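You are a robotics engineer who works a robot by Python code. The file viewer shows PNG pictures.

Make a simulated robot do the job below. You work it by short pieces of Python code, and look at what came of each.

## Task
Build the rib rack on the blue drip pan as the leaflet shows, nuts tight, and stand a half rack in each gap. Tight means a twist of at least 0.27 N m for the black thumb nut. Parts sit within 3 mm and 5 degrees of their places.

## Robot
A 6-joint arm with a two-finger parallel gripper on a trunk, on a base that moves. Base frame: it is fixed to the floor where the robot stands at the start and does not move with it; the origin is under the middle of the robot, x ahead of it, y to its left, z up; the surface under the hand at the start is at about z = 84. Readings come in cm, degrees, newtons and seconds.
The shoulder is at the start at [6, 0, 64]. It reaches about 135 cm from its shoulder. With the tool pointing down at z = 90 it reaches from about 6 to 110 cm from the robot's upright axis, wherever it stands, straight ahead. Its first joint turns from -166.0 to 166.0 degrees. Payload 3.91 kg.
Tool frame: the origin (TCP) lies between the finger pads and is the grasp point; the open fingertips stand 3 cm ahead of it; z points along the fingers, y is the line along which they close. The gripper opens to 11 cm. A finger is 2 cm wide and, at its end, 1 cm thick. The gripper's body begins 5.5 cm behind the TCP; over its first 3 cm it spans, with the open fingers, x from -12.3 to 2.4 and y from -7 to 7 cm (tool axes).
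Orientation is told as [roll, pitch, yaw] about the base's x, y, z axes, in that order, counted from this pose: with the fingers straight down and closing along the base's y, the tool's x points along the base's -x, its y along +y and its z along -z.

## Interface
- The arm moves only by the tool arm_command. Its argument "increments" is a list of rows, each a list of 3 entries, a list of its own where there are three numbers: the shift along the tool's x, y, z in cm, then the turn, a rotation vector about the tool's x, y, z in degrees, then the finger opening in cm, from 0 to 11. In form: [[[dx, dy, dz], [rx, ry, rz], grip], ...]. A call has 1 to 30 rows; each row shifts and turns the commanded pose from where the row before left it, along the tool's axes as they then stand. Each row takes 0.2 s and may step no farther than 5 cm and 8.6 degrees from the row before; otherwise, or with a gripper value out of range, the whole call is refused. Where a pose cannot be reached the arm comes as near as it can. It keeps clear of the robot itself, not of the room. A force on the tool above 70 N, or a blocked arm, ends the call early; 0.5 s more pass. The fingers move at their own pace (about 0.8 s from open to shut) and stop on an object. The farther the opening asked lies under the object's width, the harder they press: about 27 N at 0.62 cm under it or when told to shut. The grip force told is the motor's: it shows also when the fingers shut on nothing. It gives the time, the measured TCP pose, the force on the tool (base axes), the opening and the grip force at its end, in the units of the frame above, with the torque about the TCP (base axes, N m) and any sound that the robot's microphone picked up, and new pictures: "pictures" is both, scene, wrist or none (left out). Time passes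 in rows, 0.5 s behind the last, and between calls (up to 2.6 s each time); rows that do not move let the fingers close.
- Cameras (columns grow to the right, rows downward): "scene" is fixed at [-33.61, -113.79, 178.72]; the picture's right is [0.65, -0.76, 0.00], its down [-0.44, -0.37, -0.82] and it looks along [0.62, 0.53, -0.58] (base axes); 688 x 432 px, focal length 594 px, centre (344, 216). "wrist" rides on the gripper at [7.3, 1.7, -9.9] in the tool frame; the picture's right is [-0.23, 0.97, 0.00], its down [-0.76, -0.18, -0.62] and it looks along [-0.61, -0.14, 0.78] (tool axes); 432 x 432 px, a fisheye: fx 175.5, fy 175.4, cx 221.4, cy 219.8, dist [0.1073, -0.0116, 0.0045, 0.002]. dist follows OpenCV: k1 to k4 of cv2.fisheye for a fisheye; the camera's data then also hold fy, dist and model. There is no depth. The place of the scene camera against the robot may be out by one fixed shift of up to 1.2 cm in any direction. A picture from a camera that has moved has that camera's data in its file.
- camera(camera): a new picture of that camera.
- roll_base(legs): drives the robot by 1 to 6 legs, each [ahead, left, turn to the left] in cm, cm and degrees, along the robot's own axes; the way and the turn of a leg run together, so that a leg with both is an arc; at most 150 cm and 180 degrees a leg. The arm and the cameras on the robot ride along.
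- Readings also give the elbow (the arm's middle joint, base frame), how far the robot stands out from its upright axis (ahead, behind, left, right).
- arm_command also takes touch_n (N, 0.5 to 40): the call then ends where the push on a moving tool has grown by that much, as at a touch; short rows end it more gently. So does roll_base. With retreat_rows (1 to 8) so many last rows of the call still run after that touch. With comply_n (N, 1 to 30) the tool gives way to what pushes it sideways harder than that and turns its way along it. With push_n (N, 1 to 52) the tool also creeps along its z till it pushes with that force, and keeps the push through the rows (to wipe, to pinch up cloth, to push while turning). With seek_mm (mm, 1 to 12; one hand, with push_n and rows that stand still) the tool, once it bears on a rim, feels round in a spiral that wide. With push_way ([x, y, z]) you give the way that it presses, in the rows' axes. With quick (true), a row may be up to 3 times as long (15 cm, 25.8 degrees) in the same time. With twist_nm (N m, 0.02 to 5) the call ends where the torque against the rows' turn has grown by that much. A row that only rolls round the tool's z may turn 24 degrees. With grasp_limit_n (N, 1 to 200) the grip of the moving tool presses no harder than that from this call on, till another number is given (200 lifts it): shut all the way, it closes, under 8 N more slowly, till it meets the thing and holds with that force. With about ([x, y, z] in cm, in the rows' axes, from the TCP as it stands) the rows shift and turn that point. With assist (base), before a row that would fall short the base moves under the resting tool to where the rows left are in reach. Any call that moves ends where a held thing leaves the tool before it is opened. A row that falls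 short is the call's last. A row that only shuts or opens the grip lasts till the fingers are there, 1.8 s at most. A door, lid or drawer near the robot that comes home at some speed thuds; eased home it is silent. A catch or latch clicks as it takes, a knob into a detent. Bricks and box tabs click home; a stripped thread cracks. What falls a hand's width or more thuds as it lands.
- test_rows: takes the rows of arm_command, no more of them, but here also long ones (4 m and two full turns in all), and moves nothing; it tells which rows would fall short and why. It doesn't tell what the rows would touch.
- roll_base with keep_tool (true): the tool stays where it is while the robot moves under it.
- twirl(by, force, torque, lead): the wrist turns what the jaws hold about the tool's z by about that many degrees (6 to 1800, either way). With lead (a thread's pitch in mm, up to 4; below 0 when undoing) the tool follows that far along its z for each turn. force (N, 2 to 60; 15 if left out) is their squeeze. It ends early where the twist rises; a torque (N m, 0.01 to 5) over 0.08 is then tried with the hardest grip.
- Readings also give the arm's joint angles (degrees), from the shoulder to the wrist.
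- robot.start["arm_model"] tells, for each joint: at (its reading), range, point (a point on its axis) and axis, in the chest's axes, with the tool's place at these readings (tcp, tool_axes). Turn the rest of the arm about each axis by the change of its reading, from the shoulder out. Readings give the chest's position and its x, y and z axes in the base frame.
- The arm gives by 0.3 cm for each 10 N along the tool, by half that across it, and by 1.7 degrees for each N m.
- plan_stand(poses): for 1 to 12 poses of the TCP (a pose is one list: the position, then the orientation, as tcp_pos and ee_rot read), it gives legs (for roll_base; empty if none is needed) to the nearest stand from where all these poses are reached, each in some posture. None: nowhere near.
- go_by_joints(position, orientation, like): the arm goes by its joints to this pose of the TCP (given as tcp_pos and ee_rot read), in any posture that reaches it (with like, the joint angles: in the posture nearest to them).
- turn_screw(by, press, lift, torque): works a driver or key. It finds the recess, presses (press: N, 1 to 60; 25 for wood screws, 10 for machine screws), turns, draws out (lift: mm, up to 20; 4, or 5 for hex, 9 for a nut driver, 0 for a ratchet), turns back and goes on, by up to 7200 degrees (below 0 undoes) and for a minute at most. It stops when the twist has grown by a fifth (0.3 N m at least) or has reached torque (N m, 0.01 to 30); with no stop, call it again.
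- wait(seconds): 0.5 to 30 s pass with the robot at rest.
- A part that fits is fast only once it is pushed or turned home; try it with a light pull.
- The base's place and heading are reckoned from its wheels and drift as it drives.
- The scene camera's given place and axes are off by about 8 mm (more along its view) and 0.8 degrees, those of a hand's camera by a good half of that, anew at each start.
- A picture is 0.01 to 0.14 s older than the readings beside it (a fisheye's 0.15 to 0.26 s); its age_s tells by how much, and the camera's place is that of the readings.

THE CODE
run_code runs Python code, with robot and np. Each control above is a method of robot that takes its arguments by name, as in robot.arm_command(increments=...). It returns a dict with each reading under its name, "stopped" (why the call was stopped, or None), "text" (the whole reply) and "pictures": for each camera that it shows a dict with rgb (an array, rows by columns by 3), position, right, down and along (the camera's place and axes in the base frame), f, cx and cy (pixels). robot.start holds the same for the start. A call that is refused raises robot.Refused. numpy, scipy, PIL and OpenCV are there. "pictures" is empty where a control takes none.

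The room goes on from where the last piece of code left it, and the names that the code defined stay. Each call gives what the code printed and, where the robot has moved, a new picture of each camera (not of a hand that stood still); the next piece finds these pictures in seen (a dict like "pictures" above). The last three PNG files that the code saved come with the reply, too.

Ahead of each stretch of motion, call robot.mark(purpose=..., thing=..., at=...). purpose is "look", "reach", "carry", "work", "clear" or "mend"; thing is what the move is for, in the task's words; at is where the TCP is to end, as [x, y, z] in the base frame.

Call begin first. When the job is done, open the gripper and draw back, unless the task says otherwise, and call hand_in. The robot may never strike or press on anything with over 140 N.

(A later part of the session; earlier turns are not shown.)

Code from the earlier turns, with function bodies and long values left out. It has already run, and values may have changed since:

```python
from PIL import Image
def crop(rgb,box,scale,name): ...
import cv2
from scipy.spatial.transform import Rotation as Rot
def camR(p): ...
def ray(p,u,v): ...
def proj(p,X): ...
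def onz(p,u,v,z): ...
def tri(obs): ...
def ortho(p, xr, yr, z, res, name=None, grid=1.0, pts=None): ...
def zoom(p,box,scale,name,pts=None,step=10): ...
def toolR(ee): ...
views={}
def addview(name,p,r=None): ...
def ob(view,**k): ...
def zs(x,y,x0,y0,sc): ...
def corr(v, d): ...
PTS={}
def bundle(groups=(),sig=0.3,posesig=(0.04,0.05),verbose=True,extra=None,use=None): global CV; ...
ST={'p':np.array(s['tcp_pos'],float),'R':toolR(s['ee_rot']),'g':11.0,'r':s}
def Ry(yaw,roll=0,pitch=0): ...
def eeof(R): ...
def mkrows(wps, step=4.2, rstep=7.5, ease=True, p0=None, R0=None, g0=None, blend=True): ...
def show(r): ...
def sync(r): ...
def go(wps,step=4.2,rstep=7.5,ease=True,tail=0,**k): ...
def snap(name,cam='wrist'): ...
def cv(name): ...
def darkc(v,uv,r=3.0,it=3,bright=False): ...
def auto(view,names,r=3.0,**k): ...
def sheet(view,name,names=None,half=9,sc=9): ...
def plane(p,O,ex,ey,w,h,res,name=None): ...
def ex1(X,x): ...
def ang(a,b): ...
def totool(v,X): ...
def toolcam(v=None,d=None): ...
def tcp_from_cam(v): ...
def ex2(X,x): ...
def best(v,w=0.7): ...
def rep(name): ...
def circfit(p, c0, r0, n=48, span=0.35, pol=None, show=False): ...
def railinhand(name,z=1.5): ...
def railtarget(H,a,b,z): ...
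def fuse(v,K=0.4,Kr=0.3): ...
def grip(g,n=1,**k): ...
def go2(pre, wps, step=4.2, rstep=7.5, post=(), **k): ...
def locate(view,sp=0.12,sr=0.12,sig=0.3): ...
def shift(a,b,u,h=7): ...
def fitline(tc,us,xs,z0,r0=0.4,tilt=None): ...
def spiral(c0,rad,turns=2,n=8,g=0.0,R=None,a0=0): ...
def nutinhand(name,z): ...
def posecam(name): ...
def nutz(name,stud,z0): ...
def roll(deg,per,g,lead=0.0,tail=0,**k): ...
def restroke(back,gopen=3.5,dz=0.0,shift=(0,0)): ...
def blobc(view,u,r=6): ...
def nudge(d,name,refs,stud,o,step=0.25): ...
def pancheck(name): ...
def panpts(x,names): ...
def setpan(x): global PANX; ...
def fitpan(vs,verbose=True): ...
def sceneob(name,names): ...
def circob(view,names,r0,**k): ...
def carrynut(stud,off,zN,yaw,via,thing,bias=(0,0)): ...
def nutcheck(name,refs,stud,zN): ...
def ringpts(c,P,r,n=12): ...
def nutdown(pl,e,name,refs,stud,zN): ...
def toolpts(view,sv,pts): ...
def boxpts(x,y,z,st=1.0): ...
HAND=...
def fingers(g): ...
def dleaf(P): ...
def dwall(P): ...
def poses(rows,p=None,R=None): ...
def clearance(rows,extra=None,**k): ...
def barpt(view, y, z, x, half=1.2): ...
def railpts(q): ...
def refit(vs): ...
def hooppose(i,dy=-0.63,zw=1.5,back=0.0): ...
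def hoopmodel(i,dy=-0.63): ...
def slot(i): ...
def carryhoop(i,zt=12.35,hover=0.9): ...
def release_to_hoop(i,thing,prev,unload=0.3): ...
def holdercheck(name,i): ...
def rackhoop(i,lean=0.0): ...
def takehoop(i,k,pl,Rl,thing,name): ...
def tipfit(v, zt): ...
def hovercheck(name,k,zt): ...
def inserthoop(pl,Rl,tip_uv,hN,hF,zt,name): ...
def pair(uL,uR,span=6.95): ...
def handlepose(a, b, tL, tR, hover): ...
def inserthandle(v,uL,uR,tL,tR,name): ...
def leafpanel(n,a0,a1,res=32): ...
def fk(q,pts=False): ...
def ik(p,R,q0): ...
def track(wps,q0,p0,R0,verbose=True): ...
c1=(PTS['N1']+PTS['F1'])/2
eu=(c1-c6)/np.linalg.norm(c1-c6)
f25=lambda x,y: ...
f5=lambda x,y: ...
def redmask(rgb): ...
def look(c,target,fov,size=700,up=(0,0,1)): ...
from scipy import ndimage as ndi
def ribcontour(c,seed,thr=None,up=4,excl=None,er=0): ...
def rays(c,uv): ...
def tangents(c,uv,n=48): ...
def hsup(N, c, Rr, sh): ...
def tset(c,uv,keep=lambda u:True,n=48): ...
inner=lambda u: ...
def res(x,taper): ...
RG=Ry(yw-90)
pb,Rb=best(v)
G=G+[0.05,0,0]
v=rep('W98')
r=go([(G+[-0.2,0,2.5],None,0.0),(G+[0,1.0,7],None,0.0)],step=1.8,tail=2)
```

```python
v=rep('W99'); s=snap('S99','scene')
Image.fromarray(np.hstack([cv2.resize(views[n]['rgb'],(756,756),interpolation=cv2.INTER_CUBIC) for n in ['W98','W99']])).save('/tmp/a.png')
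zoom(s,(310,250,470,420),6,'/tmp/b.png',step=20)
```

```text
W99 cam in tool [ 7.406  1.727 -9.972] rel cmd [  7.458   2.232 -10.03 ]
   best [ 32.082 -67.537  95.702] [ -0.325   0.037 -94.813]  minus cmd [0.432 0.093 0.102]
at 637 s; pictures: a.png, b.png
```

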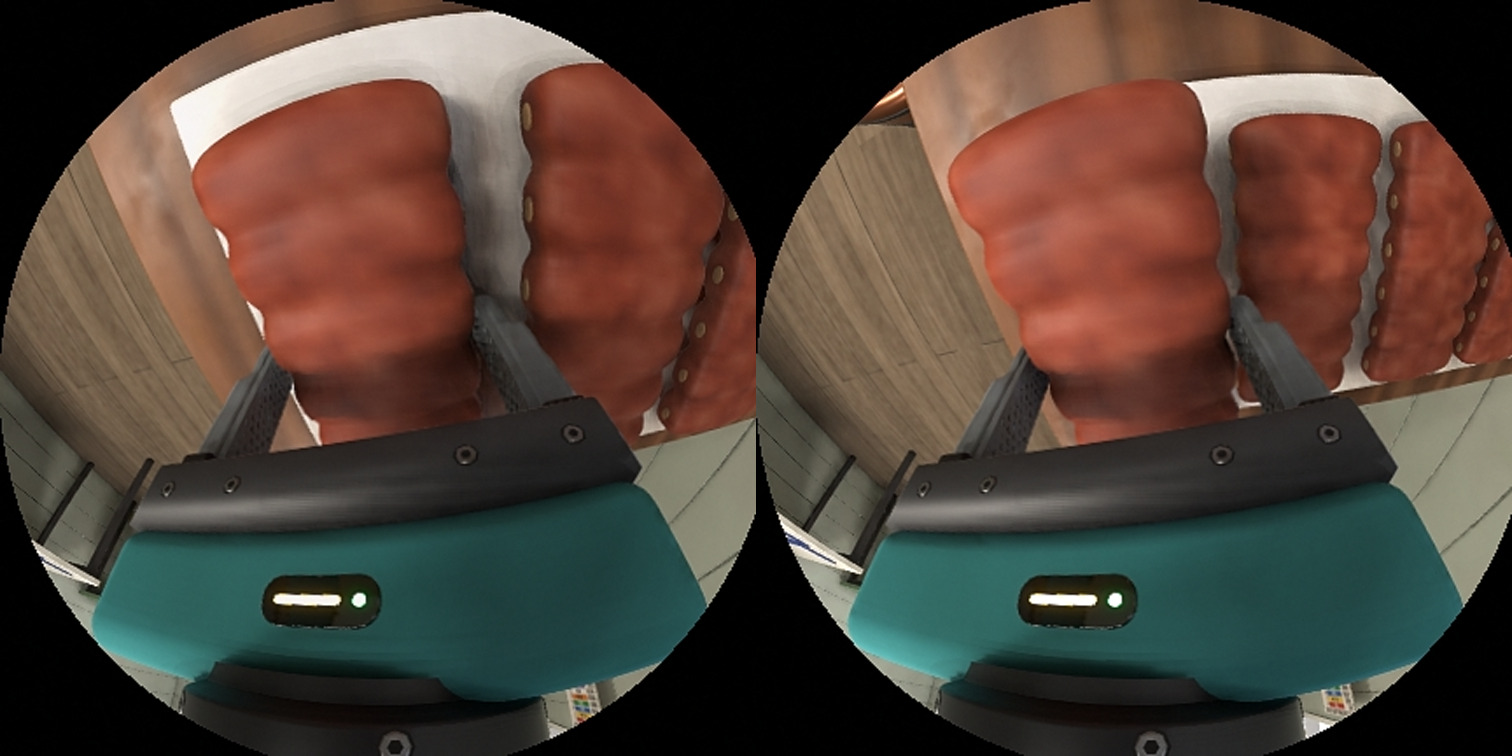

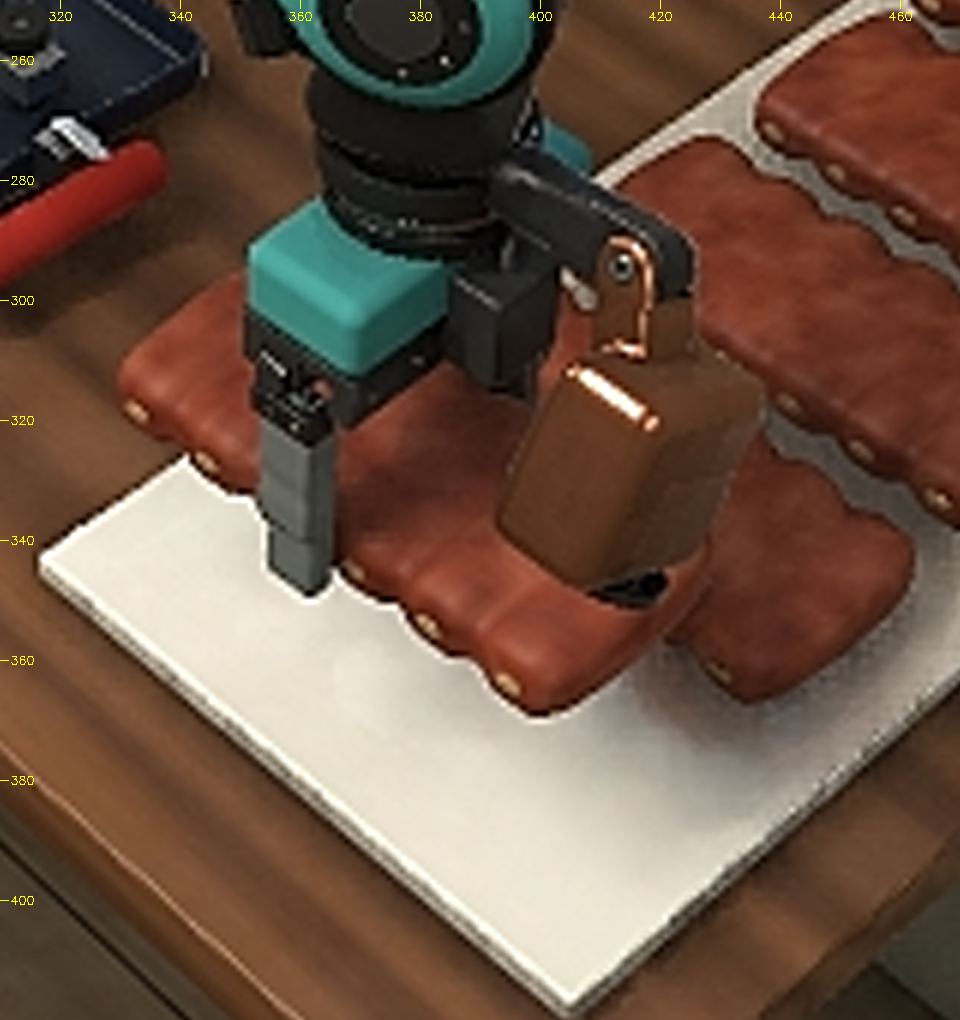

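```python
def hooppts(i,lean=0,n=12):
    a,b=PTS['N%d'%i],PTS['F%d'%i]; c=(a+b)/2; e=(b-a)/np.linalg.norm(b-a); h=np.linalg.norm(b-a)/2; rc=1.6; P=[]
    for z in np.linspace(87.2,95.25-rc,n): P+=[(-h,z),(h,z)]
    for t in np.linspace(0,np.pi/2,5): P+=[(-(h-rc+rc*np.cos(t)),95.25-rc+rc*np.sin(t)),((h-rc+rc*np.cos(t)),95.25-rc+rc*np.sin(t))]
    for s in np.linspace(-h+rc,h-rc,n): P.append((s,95.25))
    P=np.array(P); X=np.c_[c[0]+P[:,0]*e[0],c[1]+P[:,0]*e[1],P[:,1]]
    return X+np.outer((P[:,1]-86.0)/9.25*lean,eu)
def overlay(c,box,scale,X,name,step=20,col=(0,255,0)):
    zoom(c,box,scale,name,step=step); o=np.array(Image.open(name)); uv=proj(c,X)
    for u in uv: cv2.circle(o,(int(round((u[0]-box[0])*scale)),int(round((u[1]-box[1])*scale))),1,col,-1)
    Image.fromarray(o).save(name)
overlay(cv('S90'),(195,175,330,290),9,np.vstack([hooppts(i) for i in range(1,7)]),'/tmp/a.png')
```

```text
at 637 s; pictures: a.png
```

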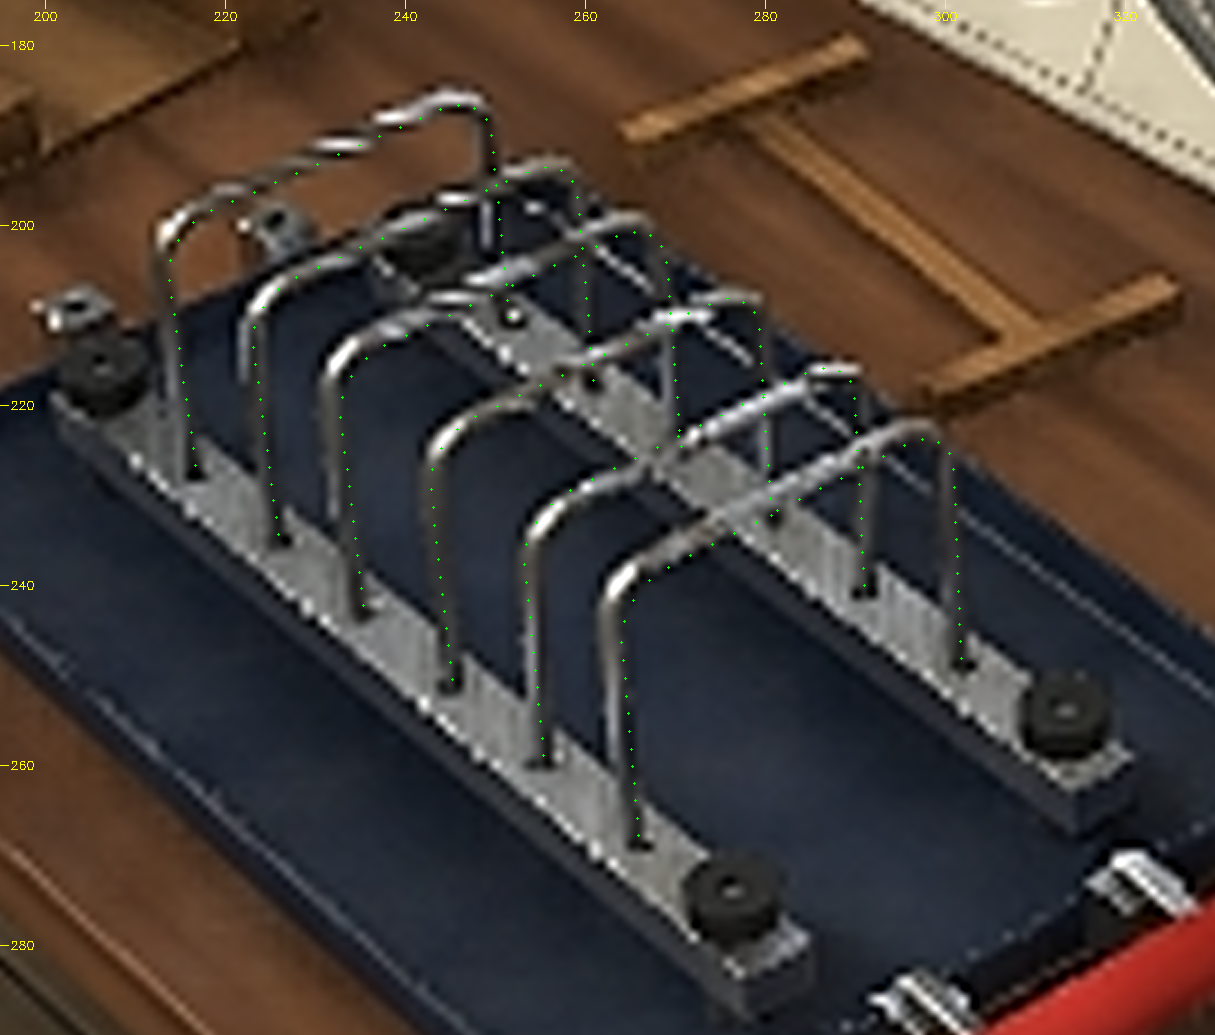

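```python
YR=-7.1
LAY=np.r_[(c1-1.2*eu)[:2],99.25]; RL=Ry(YR)
ST['p']=ST['p']+0.4*(best(views['W99'])[0]-ST['p'])
wps=[(np.array([34.5,-56,102.]),Ry(-76),0.0),(np.array([41.8,-22,103.]),Ry(-14),0.0),(LAY+[0,-0.3,2.2],RL,0.0),(LAY+[0,0,1.0],RL,0.0)]
ribbox=np.array([[a,b,c] for a in(-9.7,0,9.7) for b in(-4.5,4.5) for c in(0.3,3.7)])
rows,_,_,_=mkrows(wps,4.0,7.0); clearance(rows,extra=ribbox)
robot.mark(purpose='carry',thing='first half rack',at=LAY.tolist())
r=go(wps,4.0,7.0,tail=2)
```

```text
rows 16 min leaflet 21.9 (row 15) wall 34.8 lowest 92.9
t 641.1 tcp [43.86, -12.46, 100.2] rot [0.0, -0.1, -7.4] F [-0.4, 0.2, -5.9] T [0.0, -0.01, 0.05] gap 8.97 gf 27.4 stop None
   > mean force: [0.06, 0.35, -5.44]
   > joints allow a turn about the tool's z of: [180.0, -160.0]
   err [ 0.343  0.405 -0.05 ] [-0.013 -0.099 -0.3  ] joints [18.4, -19.4, 0.0, 114.9, 0.1, 84.4, -11.1]
at 641 s; pictures: scene, wrist
```

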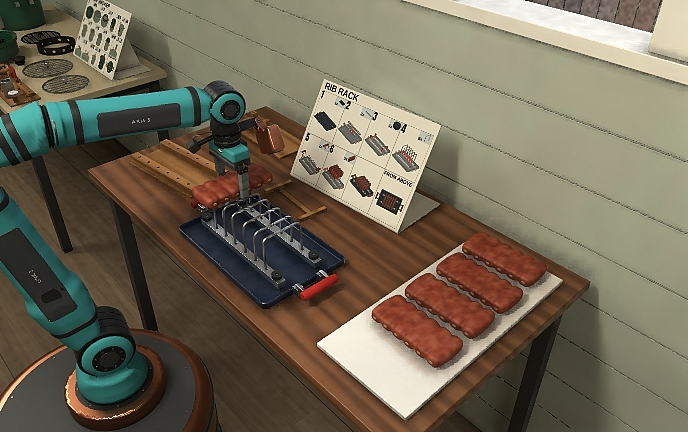

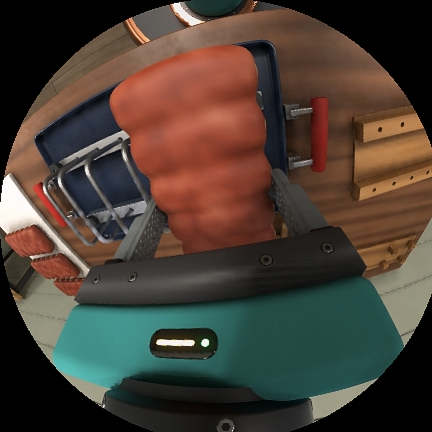

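```python
v=rep('W100'); s=snap('S100','scene')
overlay(cv('W100'),(0,0,432,300),3,np.vstack([hooppts(i) for i in range(1,7)]),'/tmp/a.png',step=50)
overlay(cv('S100'),(170,120,330,290),6,np.vstack([hooppts(i) for i in range(1,7)]),'/tmp/b.png')
```

```text
W100 cam in tool [ 7.523  1.612 -9.923] rel cmd [ 7.242  2.096 -9.86 ]
   best [ 43.707 -12.494 100.197] [ 0.057 -0.053 -7.386]  minus cmd [ 0.19   0.371 -0.053]
at 641 s; pictures: a.png, b.png
```

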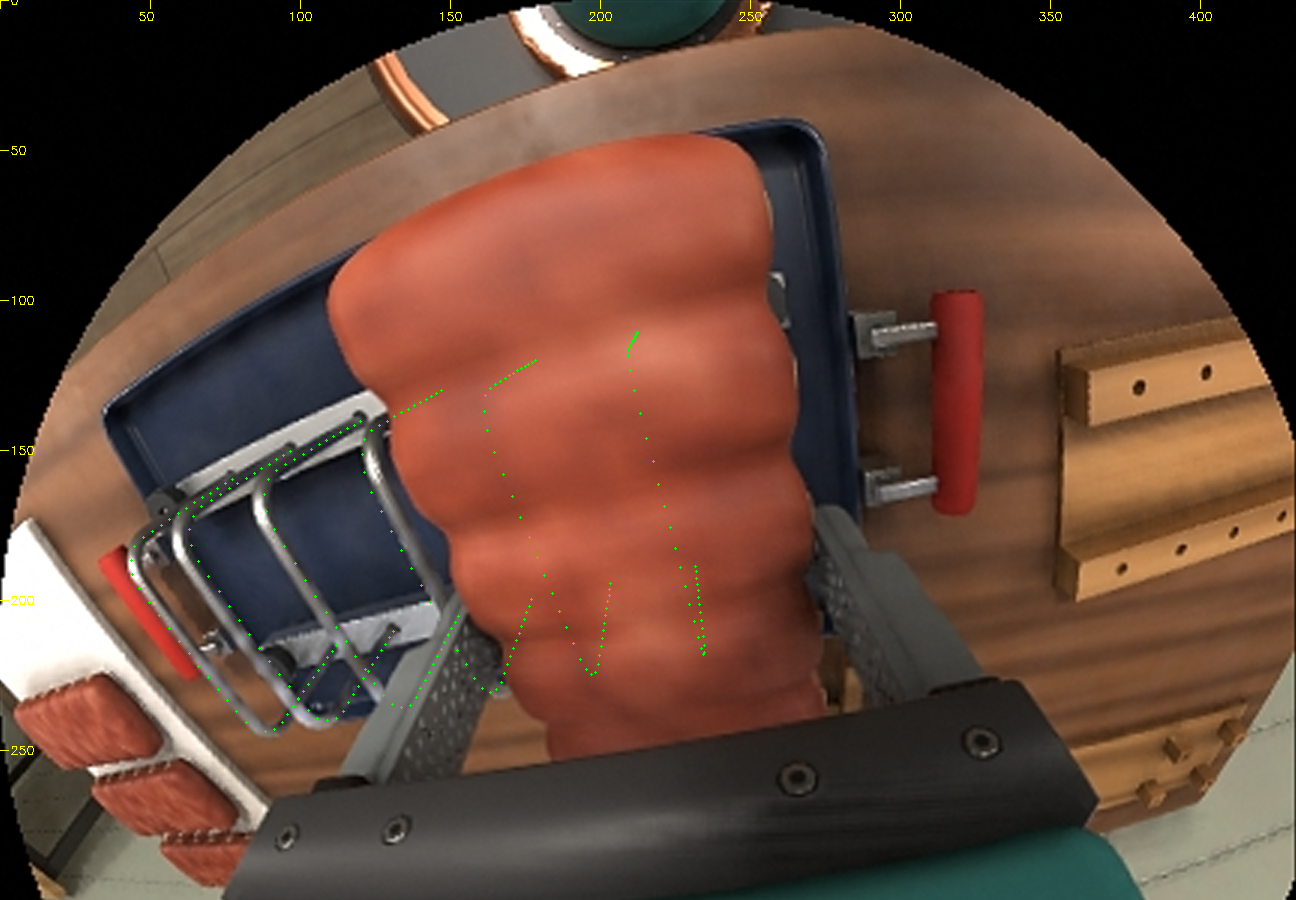

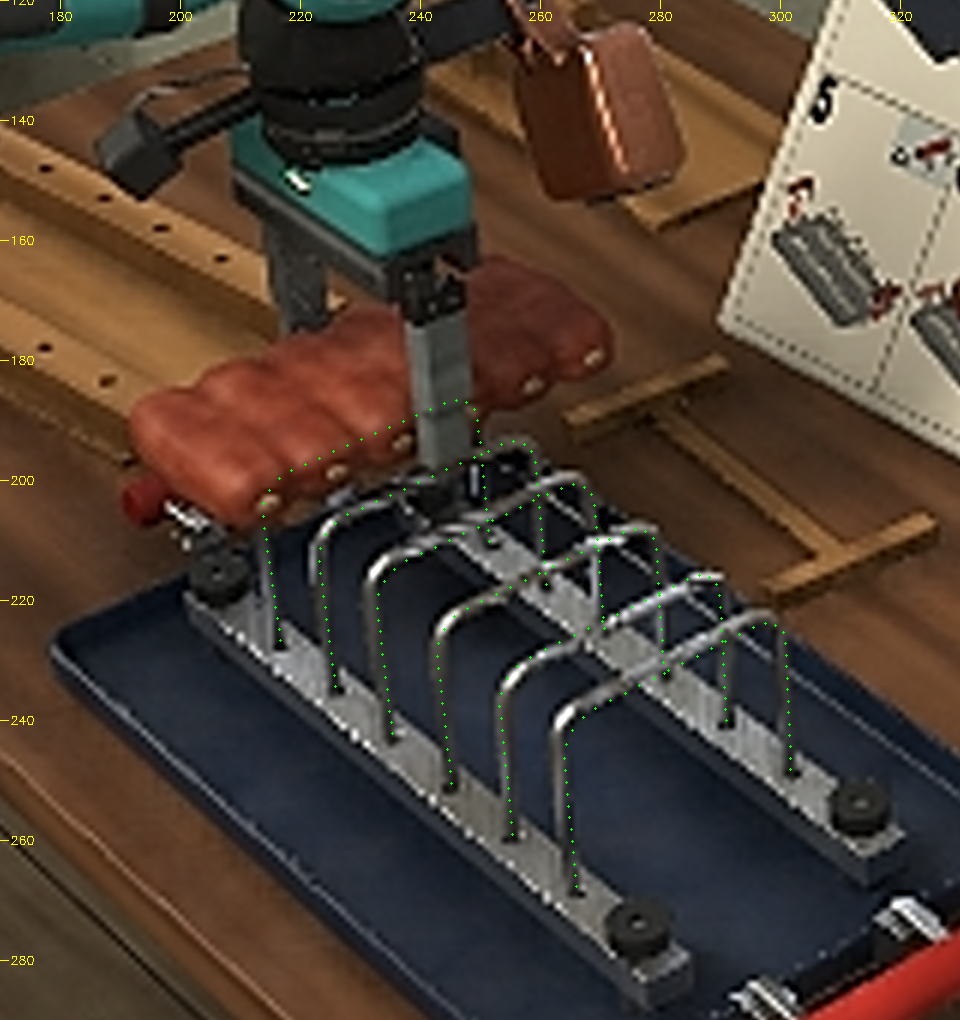

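```python
pb,Rb=best(views['W100']); ST['p']=ST['p']+0.6*(pb-ST['p'])
r=go([(LAY+[0,0,0.5],RL,0.0),(LAY+[0,0,-0.8],RL,0.0)],step=0.15,ease=False,touch_n=3.5,tail=2)
```

```text
t 643.7 tcp [43.43, -13.0, 99.17] rot [0.0, -0.1, -7.4] F [0.4, -0.6, -4.9] T [0.04, 0.0, -0.03] gap 8.97 gf 27.1 stop stopped in row 10: the force on the tool changed by as much as was asked; the commanded pose now lies on the row's line, as far along as the tool got
   > joints allow a turn about the tool's z of: [180.0, -160.0]
   > stopped in row 10: the force on the tool changed by as much as was asked; the commanded pose now lies on the row's line, as far along as the tool got
at 644 s; pictures: scene, wrist
```

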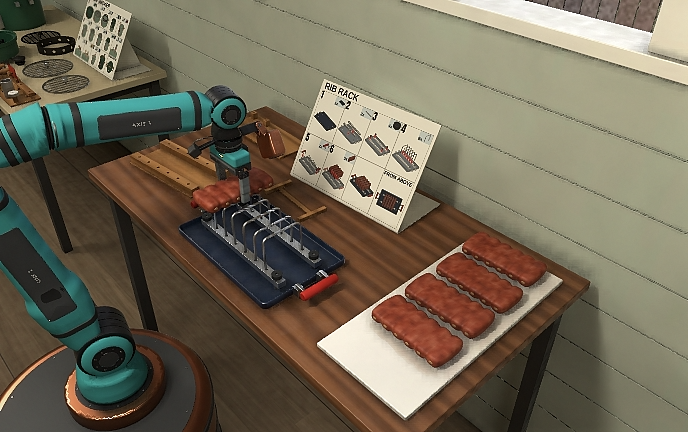

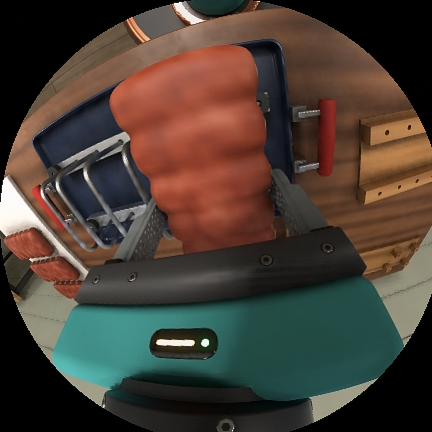

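```python
v=rep('W101'); s=snap('S101','scene')
pb,Rb=best(v); print('rib centre along the rails from hoop 1',(pb-c1)@eu)
overlay(cv('S101'),(175,150,300,250),9,np.vstack([hooppts(i) for i in range(1,7)]),'/tmp/b.png')
```

```text
W101 cam in tool [ 7.242  1.78  -9.923] rel cmd [ 7.242  1.78  -9.923]
   best [ 43.489 -12.948  99.169] [ 0.035 -0.078 -7.41 ]  minus cmd [ 0.059  0.052 -0.001]
rib centre along the rails from hoop 1 -1.2861474327835536
at 644 s; pictures: b.png
```

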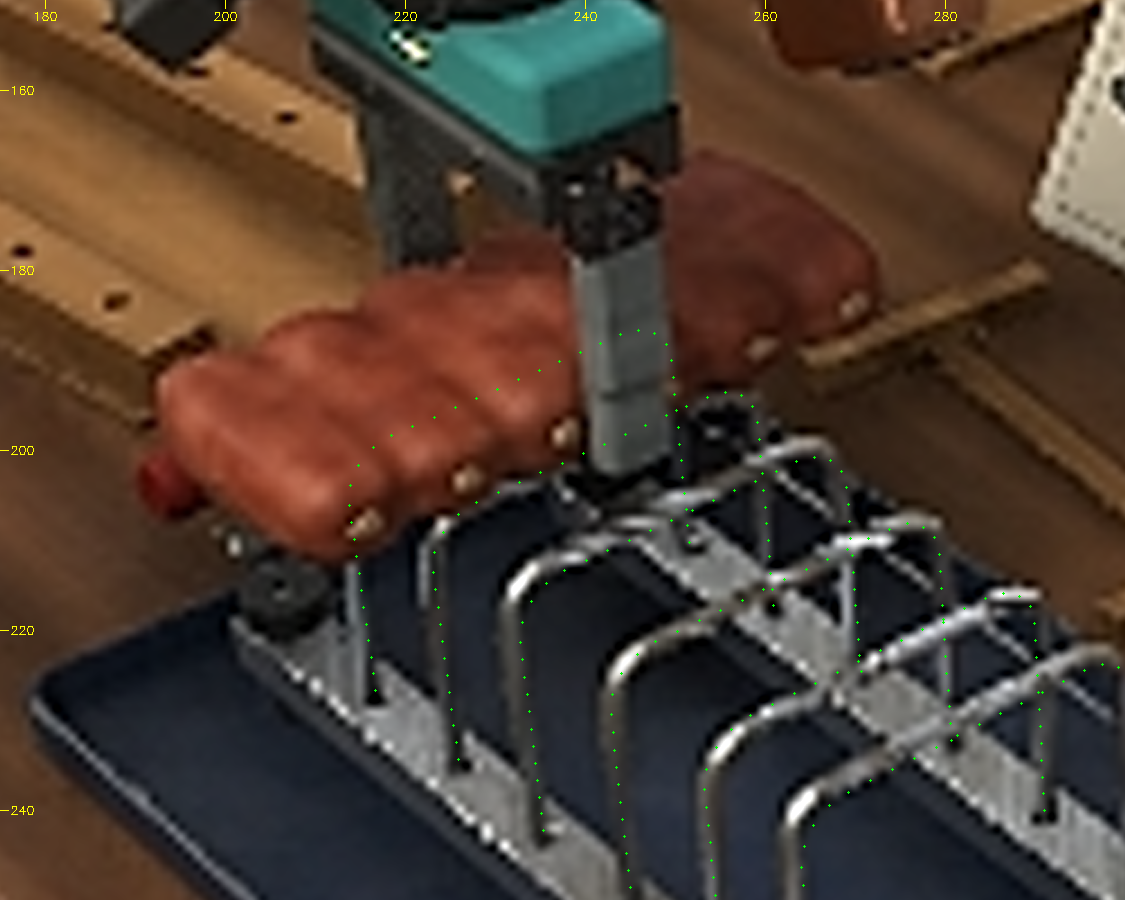

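```python
ea=np.array([np.cos(np.radians(YR)),np.sin(np.radians(YR)),0]); eb=np.array([-ea[1],ea[0],0]); ez=np.array([0,0,1.])
def ribdist(P,c,Rr,W=4.52,L=9.7,T=1.7):
    q=np.abs((P-c)@Rr)-(np.array([W,L,T])-1.2); return np.linalg.norm(np.maximum(q,0),axis=1)+np.minimum(q.max(1),0)-1.2
def fingerpts(g):
    return np.array([[x,s*(g/2+t),z] for x in(-1,0,1) for s in(-1,1) for z in np.linspace(-5.5,3,18) for t in (0,0.5,1.0 if z>0.8 else 1.6)])
def swingwps(rc,back=8.5,g=5.6):
    b=np.r_[rc[:2],0]
    return [(b+ez*102.6,Ry(YR),10.4),(b+eb*3.0+ez*104.0,Ry(YR,-18),g),(b+eb*6.8+ez*102.8,Ry(YR,-45),g),(b+eb*(back+0.1)+ez*99.6,Ry(YR,-70),g),(b+eb*back+ez*rc[2],Ry(YR,-90),g)]
rc=np.r_[pb[:2],97.22]; RrFlat=np.c_[eb,-ea,ez]
ST['p']=(ST['p']+pb)/2
wps=swingwps(rc); rows,_,_,_=mkrows(wps,2.2,7.0,g0=10.4)
pp,RR=ST['p'].copy(),ST['R'].copy(); gp=10.4
for d,w,g in rows:
    pp=pp+RR@np.array(d); RR=RR@Rot.from_rotvec(w,degrees=True).as_matrix()
    print(np.round([(pp-rc)@eb,pp[2],eeof(RR)[0],g],1),'rib %.2f'%min(ribdist(pp+fingerpts(x)@RR.T,rc,RrFlat).min() for x in(g,gp,(g+gp)/2)),'low %.1f'%(pp+HAND@RR.T)[:,2].min()); gp=g
print(robot.test_rows(increments=rows)['text'][:300])
Q=track(wps,np.array(ST['r']['joint angles']),ST['p'],ST['R'])
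```

```text
[ -0.  100.2  -0.   10.4] rib 0.66 low 105.7
[ -0.  102.3  -0.   10.4] rib 1.28 low 107.8
[  1.  103.1  -5.9   5.6] rib 0.87 low 107.8
[  2.1 103.6 -12.6   5.6] rib 1.28 low 107.4
[  3.2 103.9 -19.4   5.6] rib 1.69 low 106.8
[  4.1 103.6 -26.1   5.6] rib 1.63 low 105.5
[  5.1 103.3 -32.8   5.6] rib 1.75 low 104.2
[  6.  103.  -39.5   5.6] rib 2.01 low 102.8
[  6.9 102.6 -46.3   5.6] rib 2.24 low 101.4
[  7.4 101.8 -53.    5.6] rib 2.15 low 99.5
[  7.9 100.9 -59.7   5.6] rib 2.16 low 97.6
[  8.3 100.1 -66.5   5.6] rib 2.22 low 95.8
[  8.6  99.2 -73.2   5.6] rib 2.17 low 94.1
[  8.6  98.4 -79.9   5.6] rib 1.99 low 92.5
[  8.5  97.6 -86.6   5.6] rib 1.94 low 91.0
[  8.5  97.2 -90.    5.6] rib 1.97 low 90.2
every row is in reach
end [-21.  -8.   0. 132. -74. 113.  37.] min [-21. -20.   0. 112. -74.  85. -12.] max [ 19.  -8.   0. 132.  -0. 113.  37.]
at 644 s; pictures: scene, wrist
```

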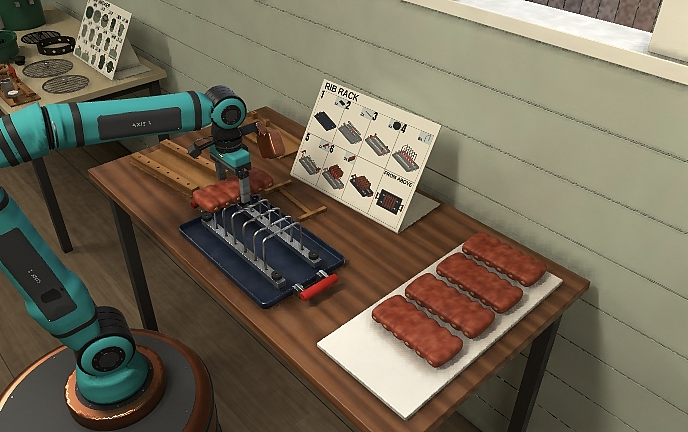

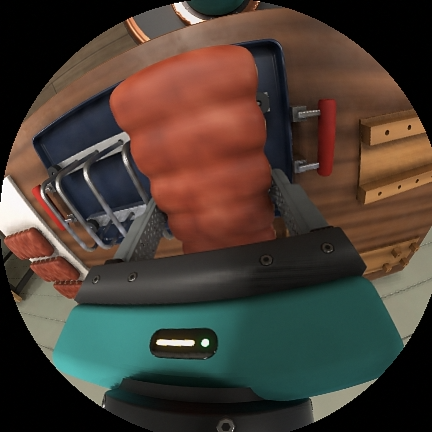

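```python
robot.mark(purpose='clear',thing='first half rack',at=ST['p'].tolist())
r=grip(10.4,2)
```

```text
t 644.4 tcp [43.53, -12.93, 99.2] rot [0.0, 0.0, -7.4] F [-0.4, -0.1, 0.9] T [0.02, -0.02, -0.01] gap 10.38 gf 0.0 stop None
   > mean force: [0.02, -0.11, -0.86]
   > joints allow a turn about the tool's z of: [180.0, -160.0]
at 644 s; pictures: scene, wrist
```

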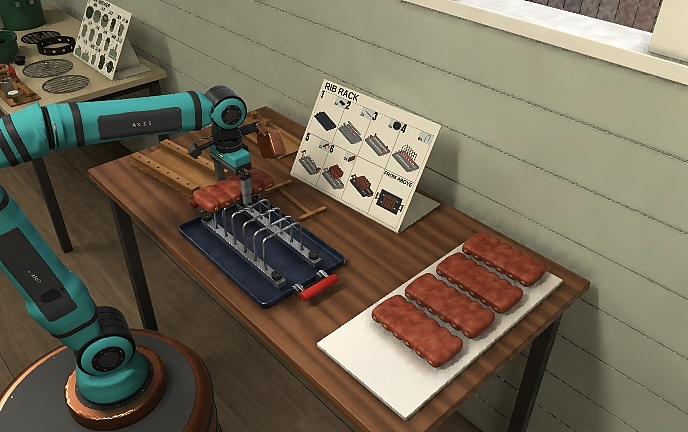

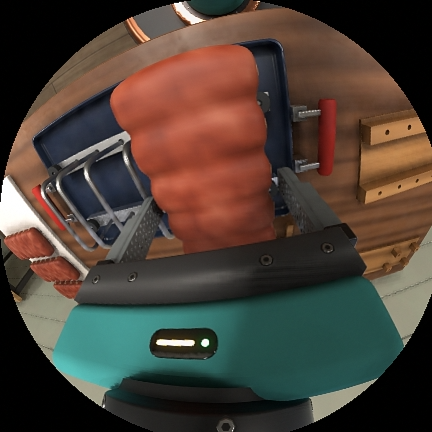

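```python
v=rep('W102'); s=snap('S102','scene')
Image.fromarray(np.hstack([cv2.resize(views[n]['rgb'][:300,60:360],(750,750),interpolation=cv2.INTER_CUBIC) for n in ['W101','W102']])).save('/tmp/a.png')
overlay(cv('S102'),(175,150,300,250),9,np.vstack([hooppts(i) for i in range(1,7)]),'/tmp/b.png')
```

```text
W102 cam in tool [ 7.4   1.62 -9.85] rel cmd [ 7.319  1.673 -9.893]
   best [ 43.464 -12.969  99.146] [ 0.047  0.042 -7.368]  minus cmd [ 0.004  0.005 -0.023]
at 644 s; pictures: a.png, b.png
```

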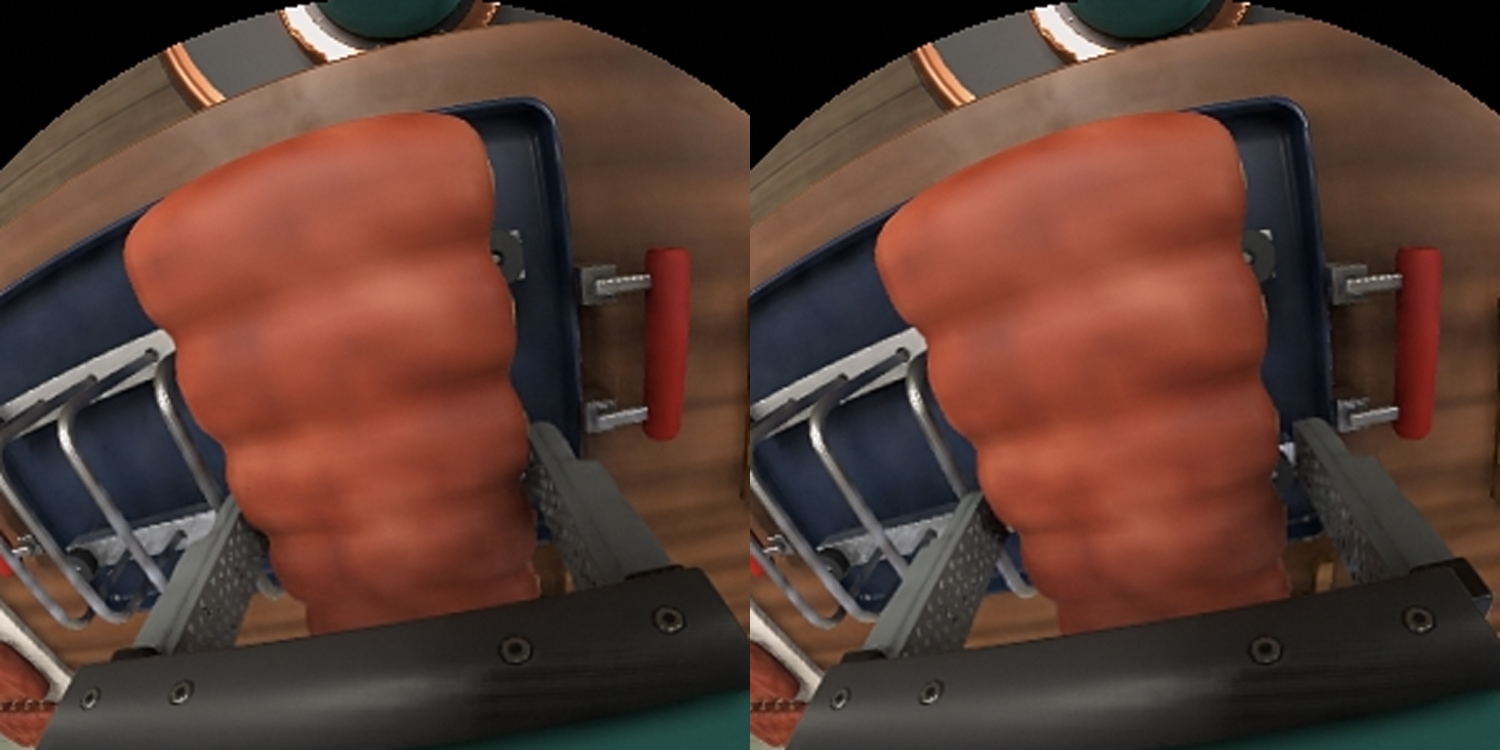

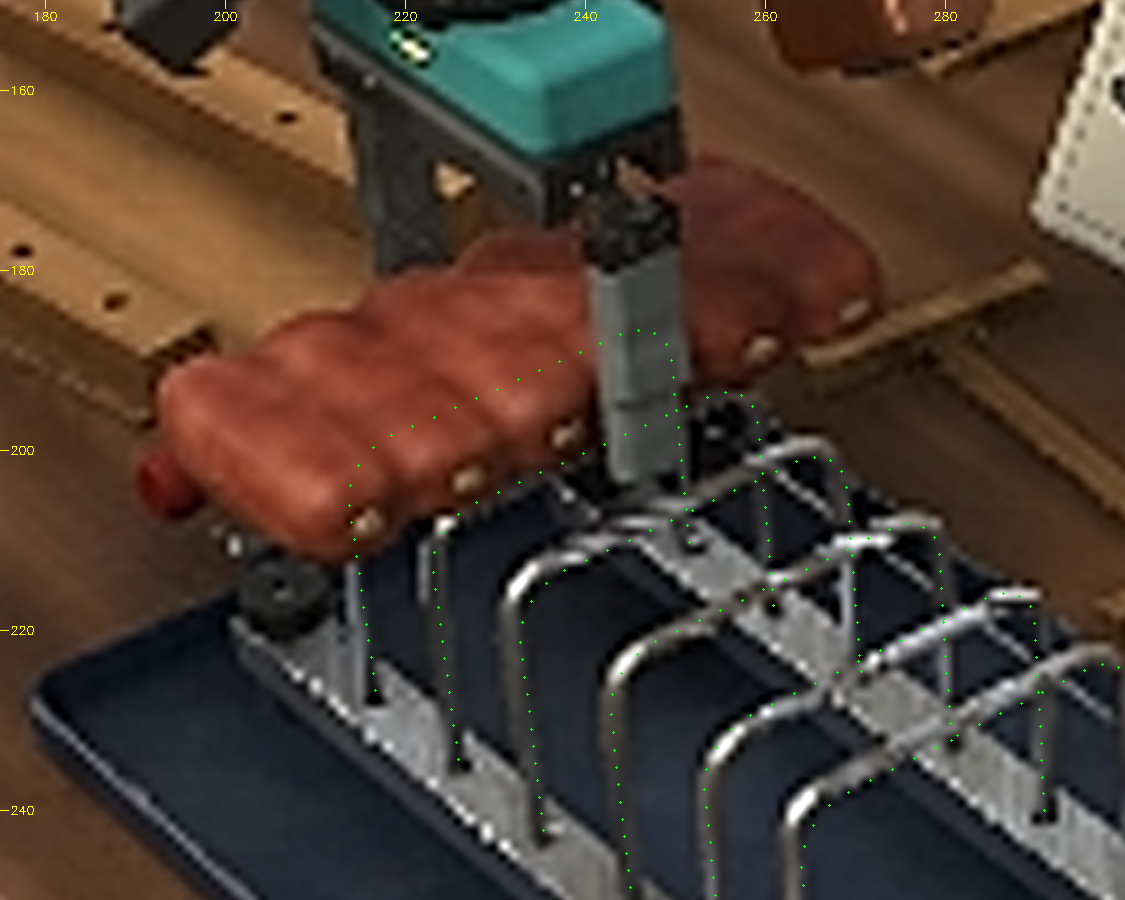

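```python
def swingwps(rc,back=8.5,g=5.6):
    b=np.r_[rc[:2],0]
    return [(b+ez*102.6,Ry(YR),10.4),(b+eb*3.0+ez*104.0,Ry(YR,-18),10.4),(b+eb*6.8+ez*102.8,Ry(YR,-45),g),(b+eb*(back+0.1)+ez*99.6,Ry(YR,-70),g),(b+eb*back+ez*rc[2],Ry(YR,-90),g)]
wps=swingwps(rc)
robot.mark(purpose='reach',thing='first half rack',at=(rc+eb*5.3).tolist())
r=go(wps,2.2,7.0,tail=2)
```

```text
t 648.5 tcp [44.57, -4.47, 97.24] rot [-89.9, 0.2, -6.8] F [0.4, 0.1, 0.5] T [0.02, 0.02, 0.02] gap 5.64 gf 0.1 stop None
   > mean force: [-0.27, -0.42, 0.29]
   > joints allow a turn about the tool's z of: [100.0, -170.0]
   err [0.031 0.043 0.02 ] [0.123 0.186 0.3  ] joints [-21.2, -9.0, 0.0, 131.9, -73.8, 113.2, 36.1]
at 649 s; pictures: scene, wrist
```

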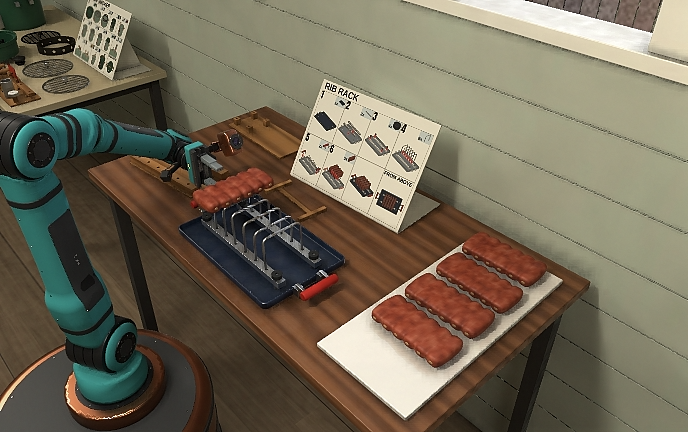

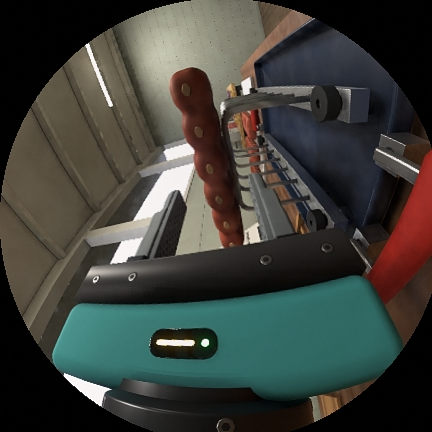

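```python
v=rep('W103'); s=snap('S103','scene')
def ribpts(c,Rr,W=4.5,L=9.68,T=1.7):
    P=[]
    for l in np.linspace(-L+1.6,L-1.6,6):
        for t in np.linspace(0,2*np.pi,60,endpoint=False):
            P.append([np.sign(np.cos(t))*(W-1.5)+1.5*np.cos(t),l,np.sign(np.sin(t))*(T-1.5)+1.5*np.sin(t)])
    return c+np.array(P)@Rr.T
overlay(cv('W103'),(0,0,432,300),3,np.vstack([hooppts(1),hooppts(2),ribpts(rc,RrFlat)]),'/tmp/a.png',step=50)
zoom(s,(130,110,330,290),6,'/tmp/b.png',step=20)
```

```text
W103 cam in tool [ 7.346  1.703 -9.967] rel cmd [ 7.379  1.64  -9.978]
   best [44.562 -4.431 97.24 ] [-89.92    0.203  -6.748]  minus cmd [0.023 0.082 0.02 ]
at 649 s; pictures: a.png, b.png
```

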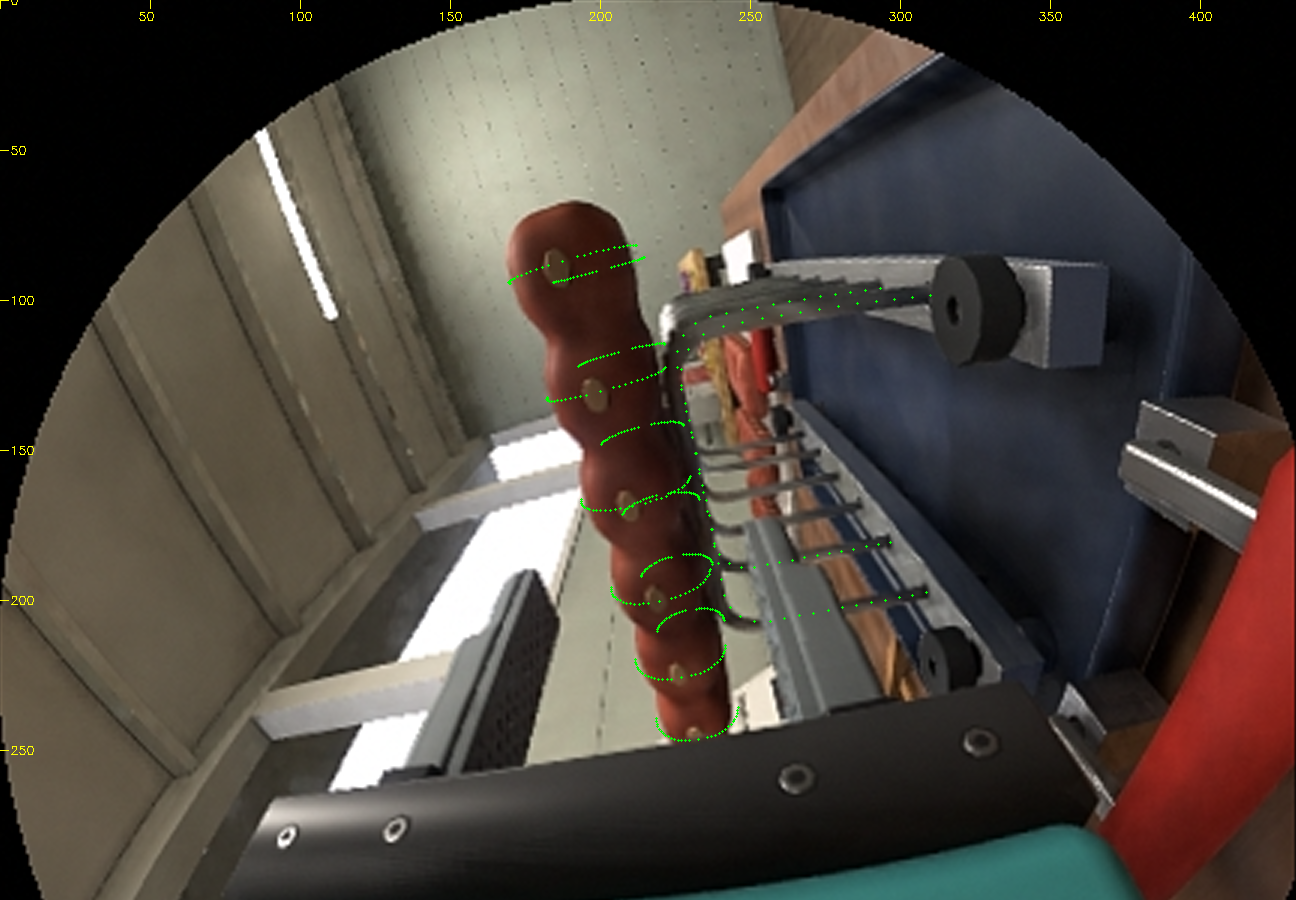

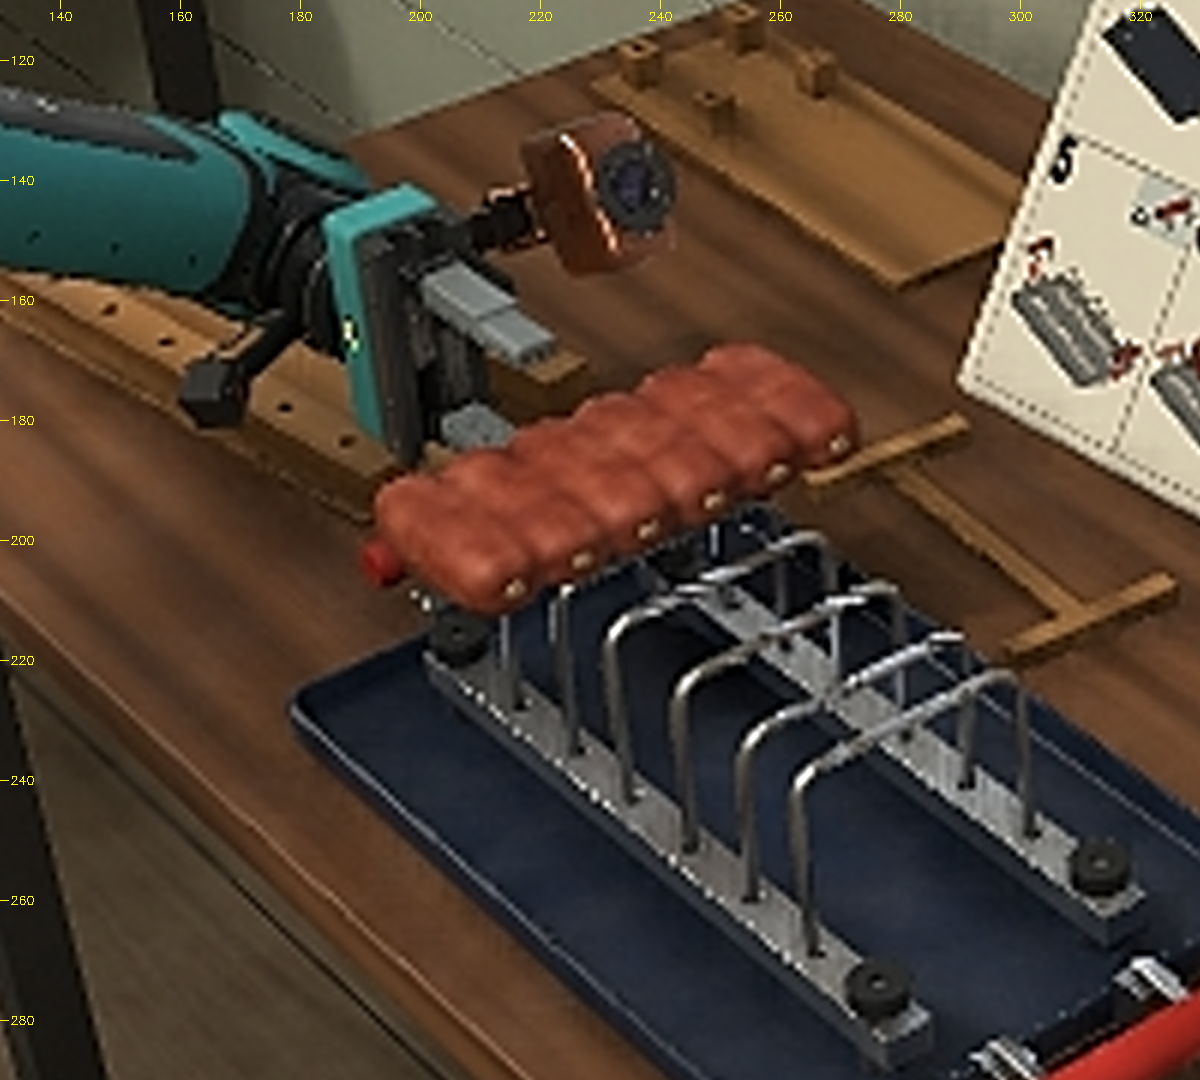

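```python
def bonec(c,uv,rad=6):
    # centroid of the pale bone end near uv
    f=c['rgb'].astype(float); m=f[...,1]/(f[...,0]+1); u,v=uv
    for it in range(3):
        ys,xs=np.mgrid[int(v)-rad:int(v)+rad+2,int(u)-rad:int(u)+rad+2]; w=m[ys,xs]; inside=np.hypot(xs-u,ys-v)<=rad
        hi=np.max(w[np.hypot(xs-u,ys-v)<=1.5]); lo=np.min(w[inside]); B=(w>(hi+lo)/2)&inside; L,_=ndi.label(B); k=L[rad,rad] or L[rad+1,rad+1]
        if not k: break
        W=(L==k)*(w-lo); u,v=(xs*W).sum()/W.sum(),(ys*W).sum()/W.sum()
    return np.array([u,v])
cW=cv('W103')
B103=[bonec(cW,np.array(u)/3,7 if i<3 else 5) for i,u in enumerate([(555,266),(595,395),(626,506),(654,598),(677,673)])]; print(np.round(B103,1).tolist())
# intersect with the upright plane through the near edge
for u in B103:
    d=ray(cW,*u); t=(rc+eb*4.45-cW['position'])@eb/(d@eb); X=cW['position']+t*d; print(np.round([(X-rc)@ea,X[2]],2))
cS=cv('S103')
for u in [(513,588),(581,560),(646,529),(713,500),(778,472),(840,443)]:
    u=np.array([130,110])+np.array(u)/6; d=ray(cS,*u); t=(rc-eb*4.45-cS['position'])@eb/(d@eb); X=cS['position']+t*d; print('scene',np.round([(X-rc)@ea,X[2]],2))
```

```text
[[185.3, 89.3], [198.1, 131.5], [209.2, 168.5], [218.4, 199.7], [225.8, 224.6]]
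[-7.97 97.41]
[-4.79 97.38]
[-1.63 97.36]
[ 1.55 97.34]
[ 4.7  97.32]
scene [-8.14 97.32]
scene [-4.94 97.2 ]
scene [-1.78 97.27]
scene [ 1.54 97.21]
scene [ 4.85 97.15]
scene [ 8.09 97.19]
at 649 s; pictures: none, as the robot has not moved
```

```python
pb,Rb=best(views['W103']); ST['p']=ST['p']+0.5*(pb-ST['p']); ST['R']=Rot.from_matrix(np.array([ST['R'],Rb])).mean().as_matrix()
GT=np.r_[(rc+eb*5.4-ea*0.04)[:2],97.27]
r=go([(GT,Ry(YR,-90),5.0)],step=0.5,ease=False,touch_n=3,tail=1)
if not r['stopped']: r=grip(0.0,2)
```

```text
t 650.5 tcp [44.06, -7.62, 97.22] rot [-90.3, -0.1, -6.9] F [-0.4, 0.2, -0.3] T [0.03, -0.03, -0.02] gap 5.05 gf 0.0 stop None
   > joints allow a turn about the tool's z of: [110.0, -180.0]
   err [-0.056 -0.036 -0.05 ] [-0.31  -0.063  0.2  ] joints [-17.5, -10.4, 0.0, 133.3, -76.4, 110.4, 35.5]
t 651.2 tcp [44.07, -7.63, 97.27] rot [-90.4, -0.1, -7.1] F [1.9, -0.2, 3.7] T [-0.03, 0.04, 0.06] gap 3.19 gf 26.8 stop None
   > mean force: [0.3, -0.09, 2.23]
   > joints allow a turn about the tool's z of: [110.0, -180.0]
at 651 s; pictures: scene, wrist
```

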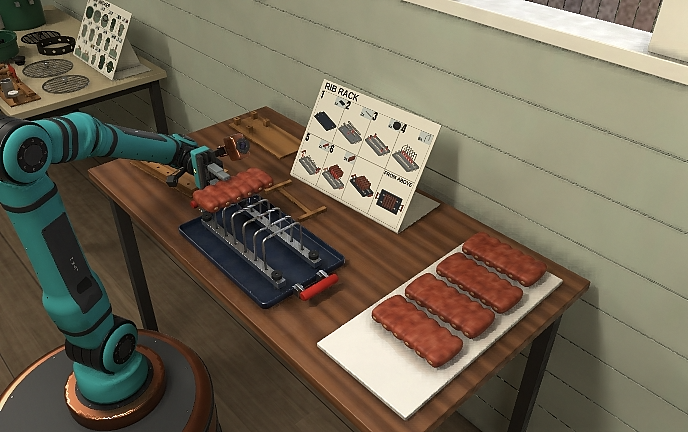

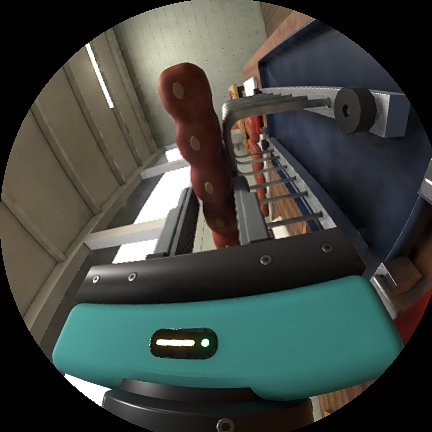

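```python
v=rep('W104'); s=snap('S104','scene')
overlay(cv('W104'),(100,20,340,290),4,np.vstack([hooppts(1),ribpts(rc,RrFlat)]),'/tmp/a.png',step=50)
```

```text
W104 cam in tool [ 7.374  1.719 -9.837] rel cmd [ 7.411  1.8   -9.773]
   best [44.024 -7.684 97.259] [-90.404  -0.117  -7.108]  minus cmd [-0.093 -0.099 -0.011]
at 651 s; pictures: a.png
```

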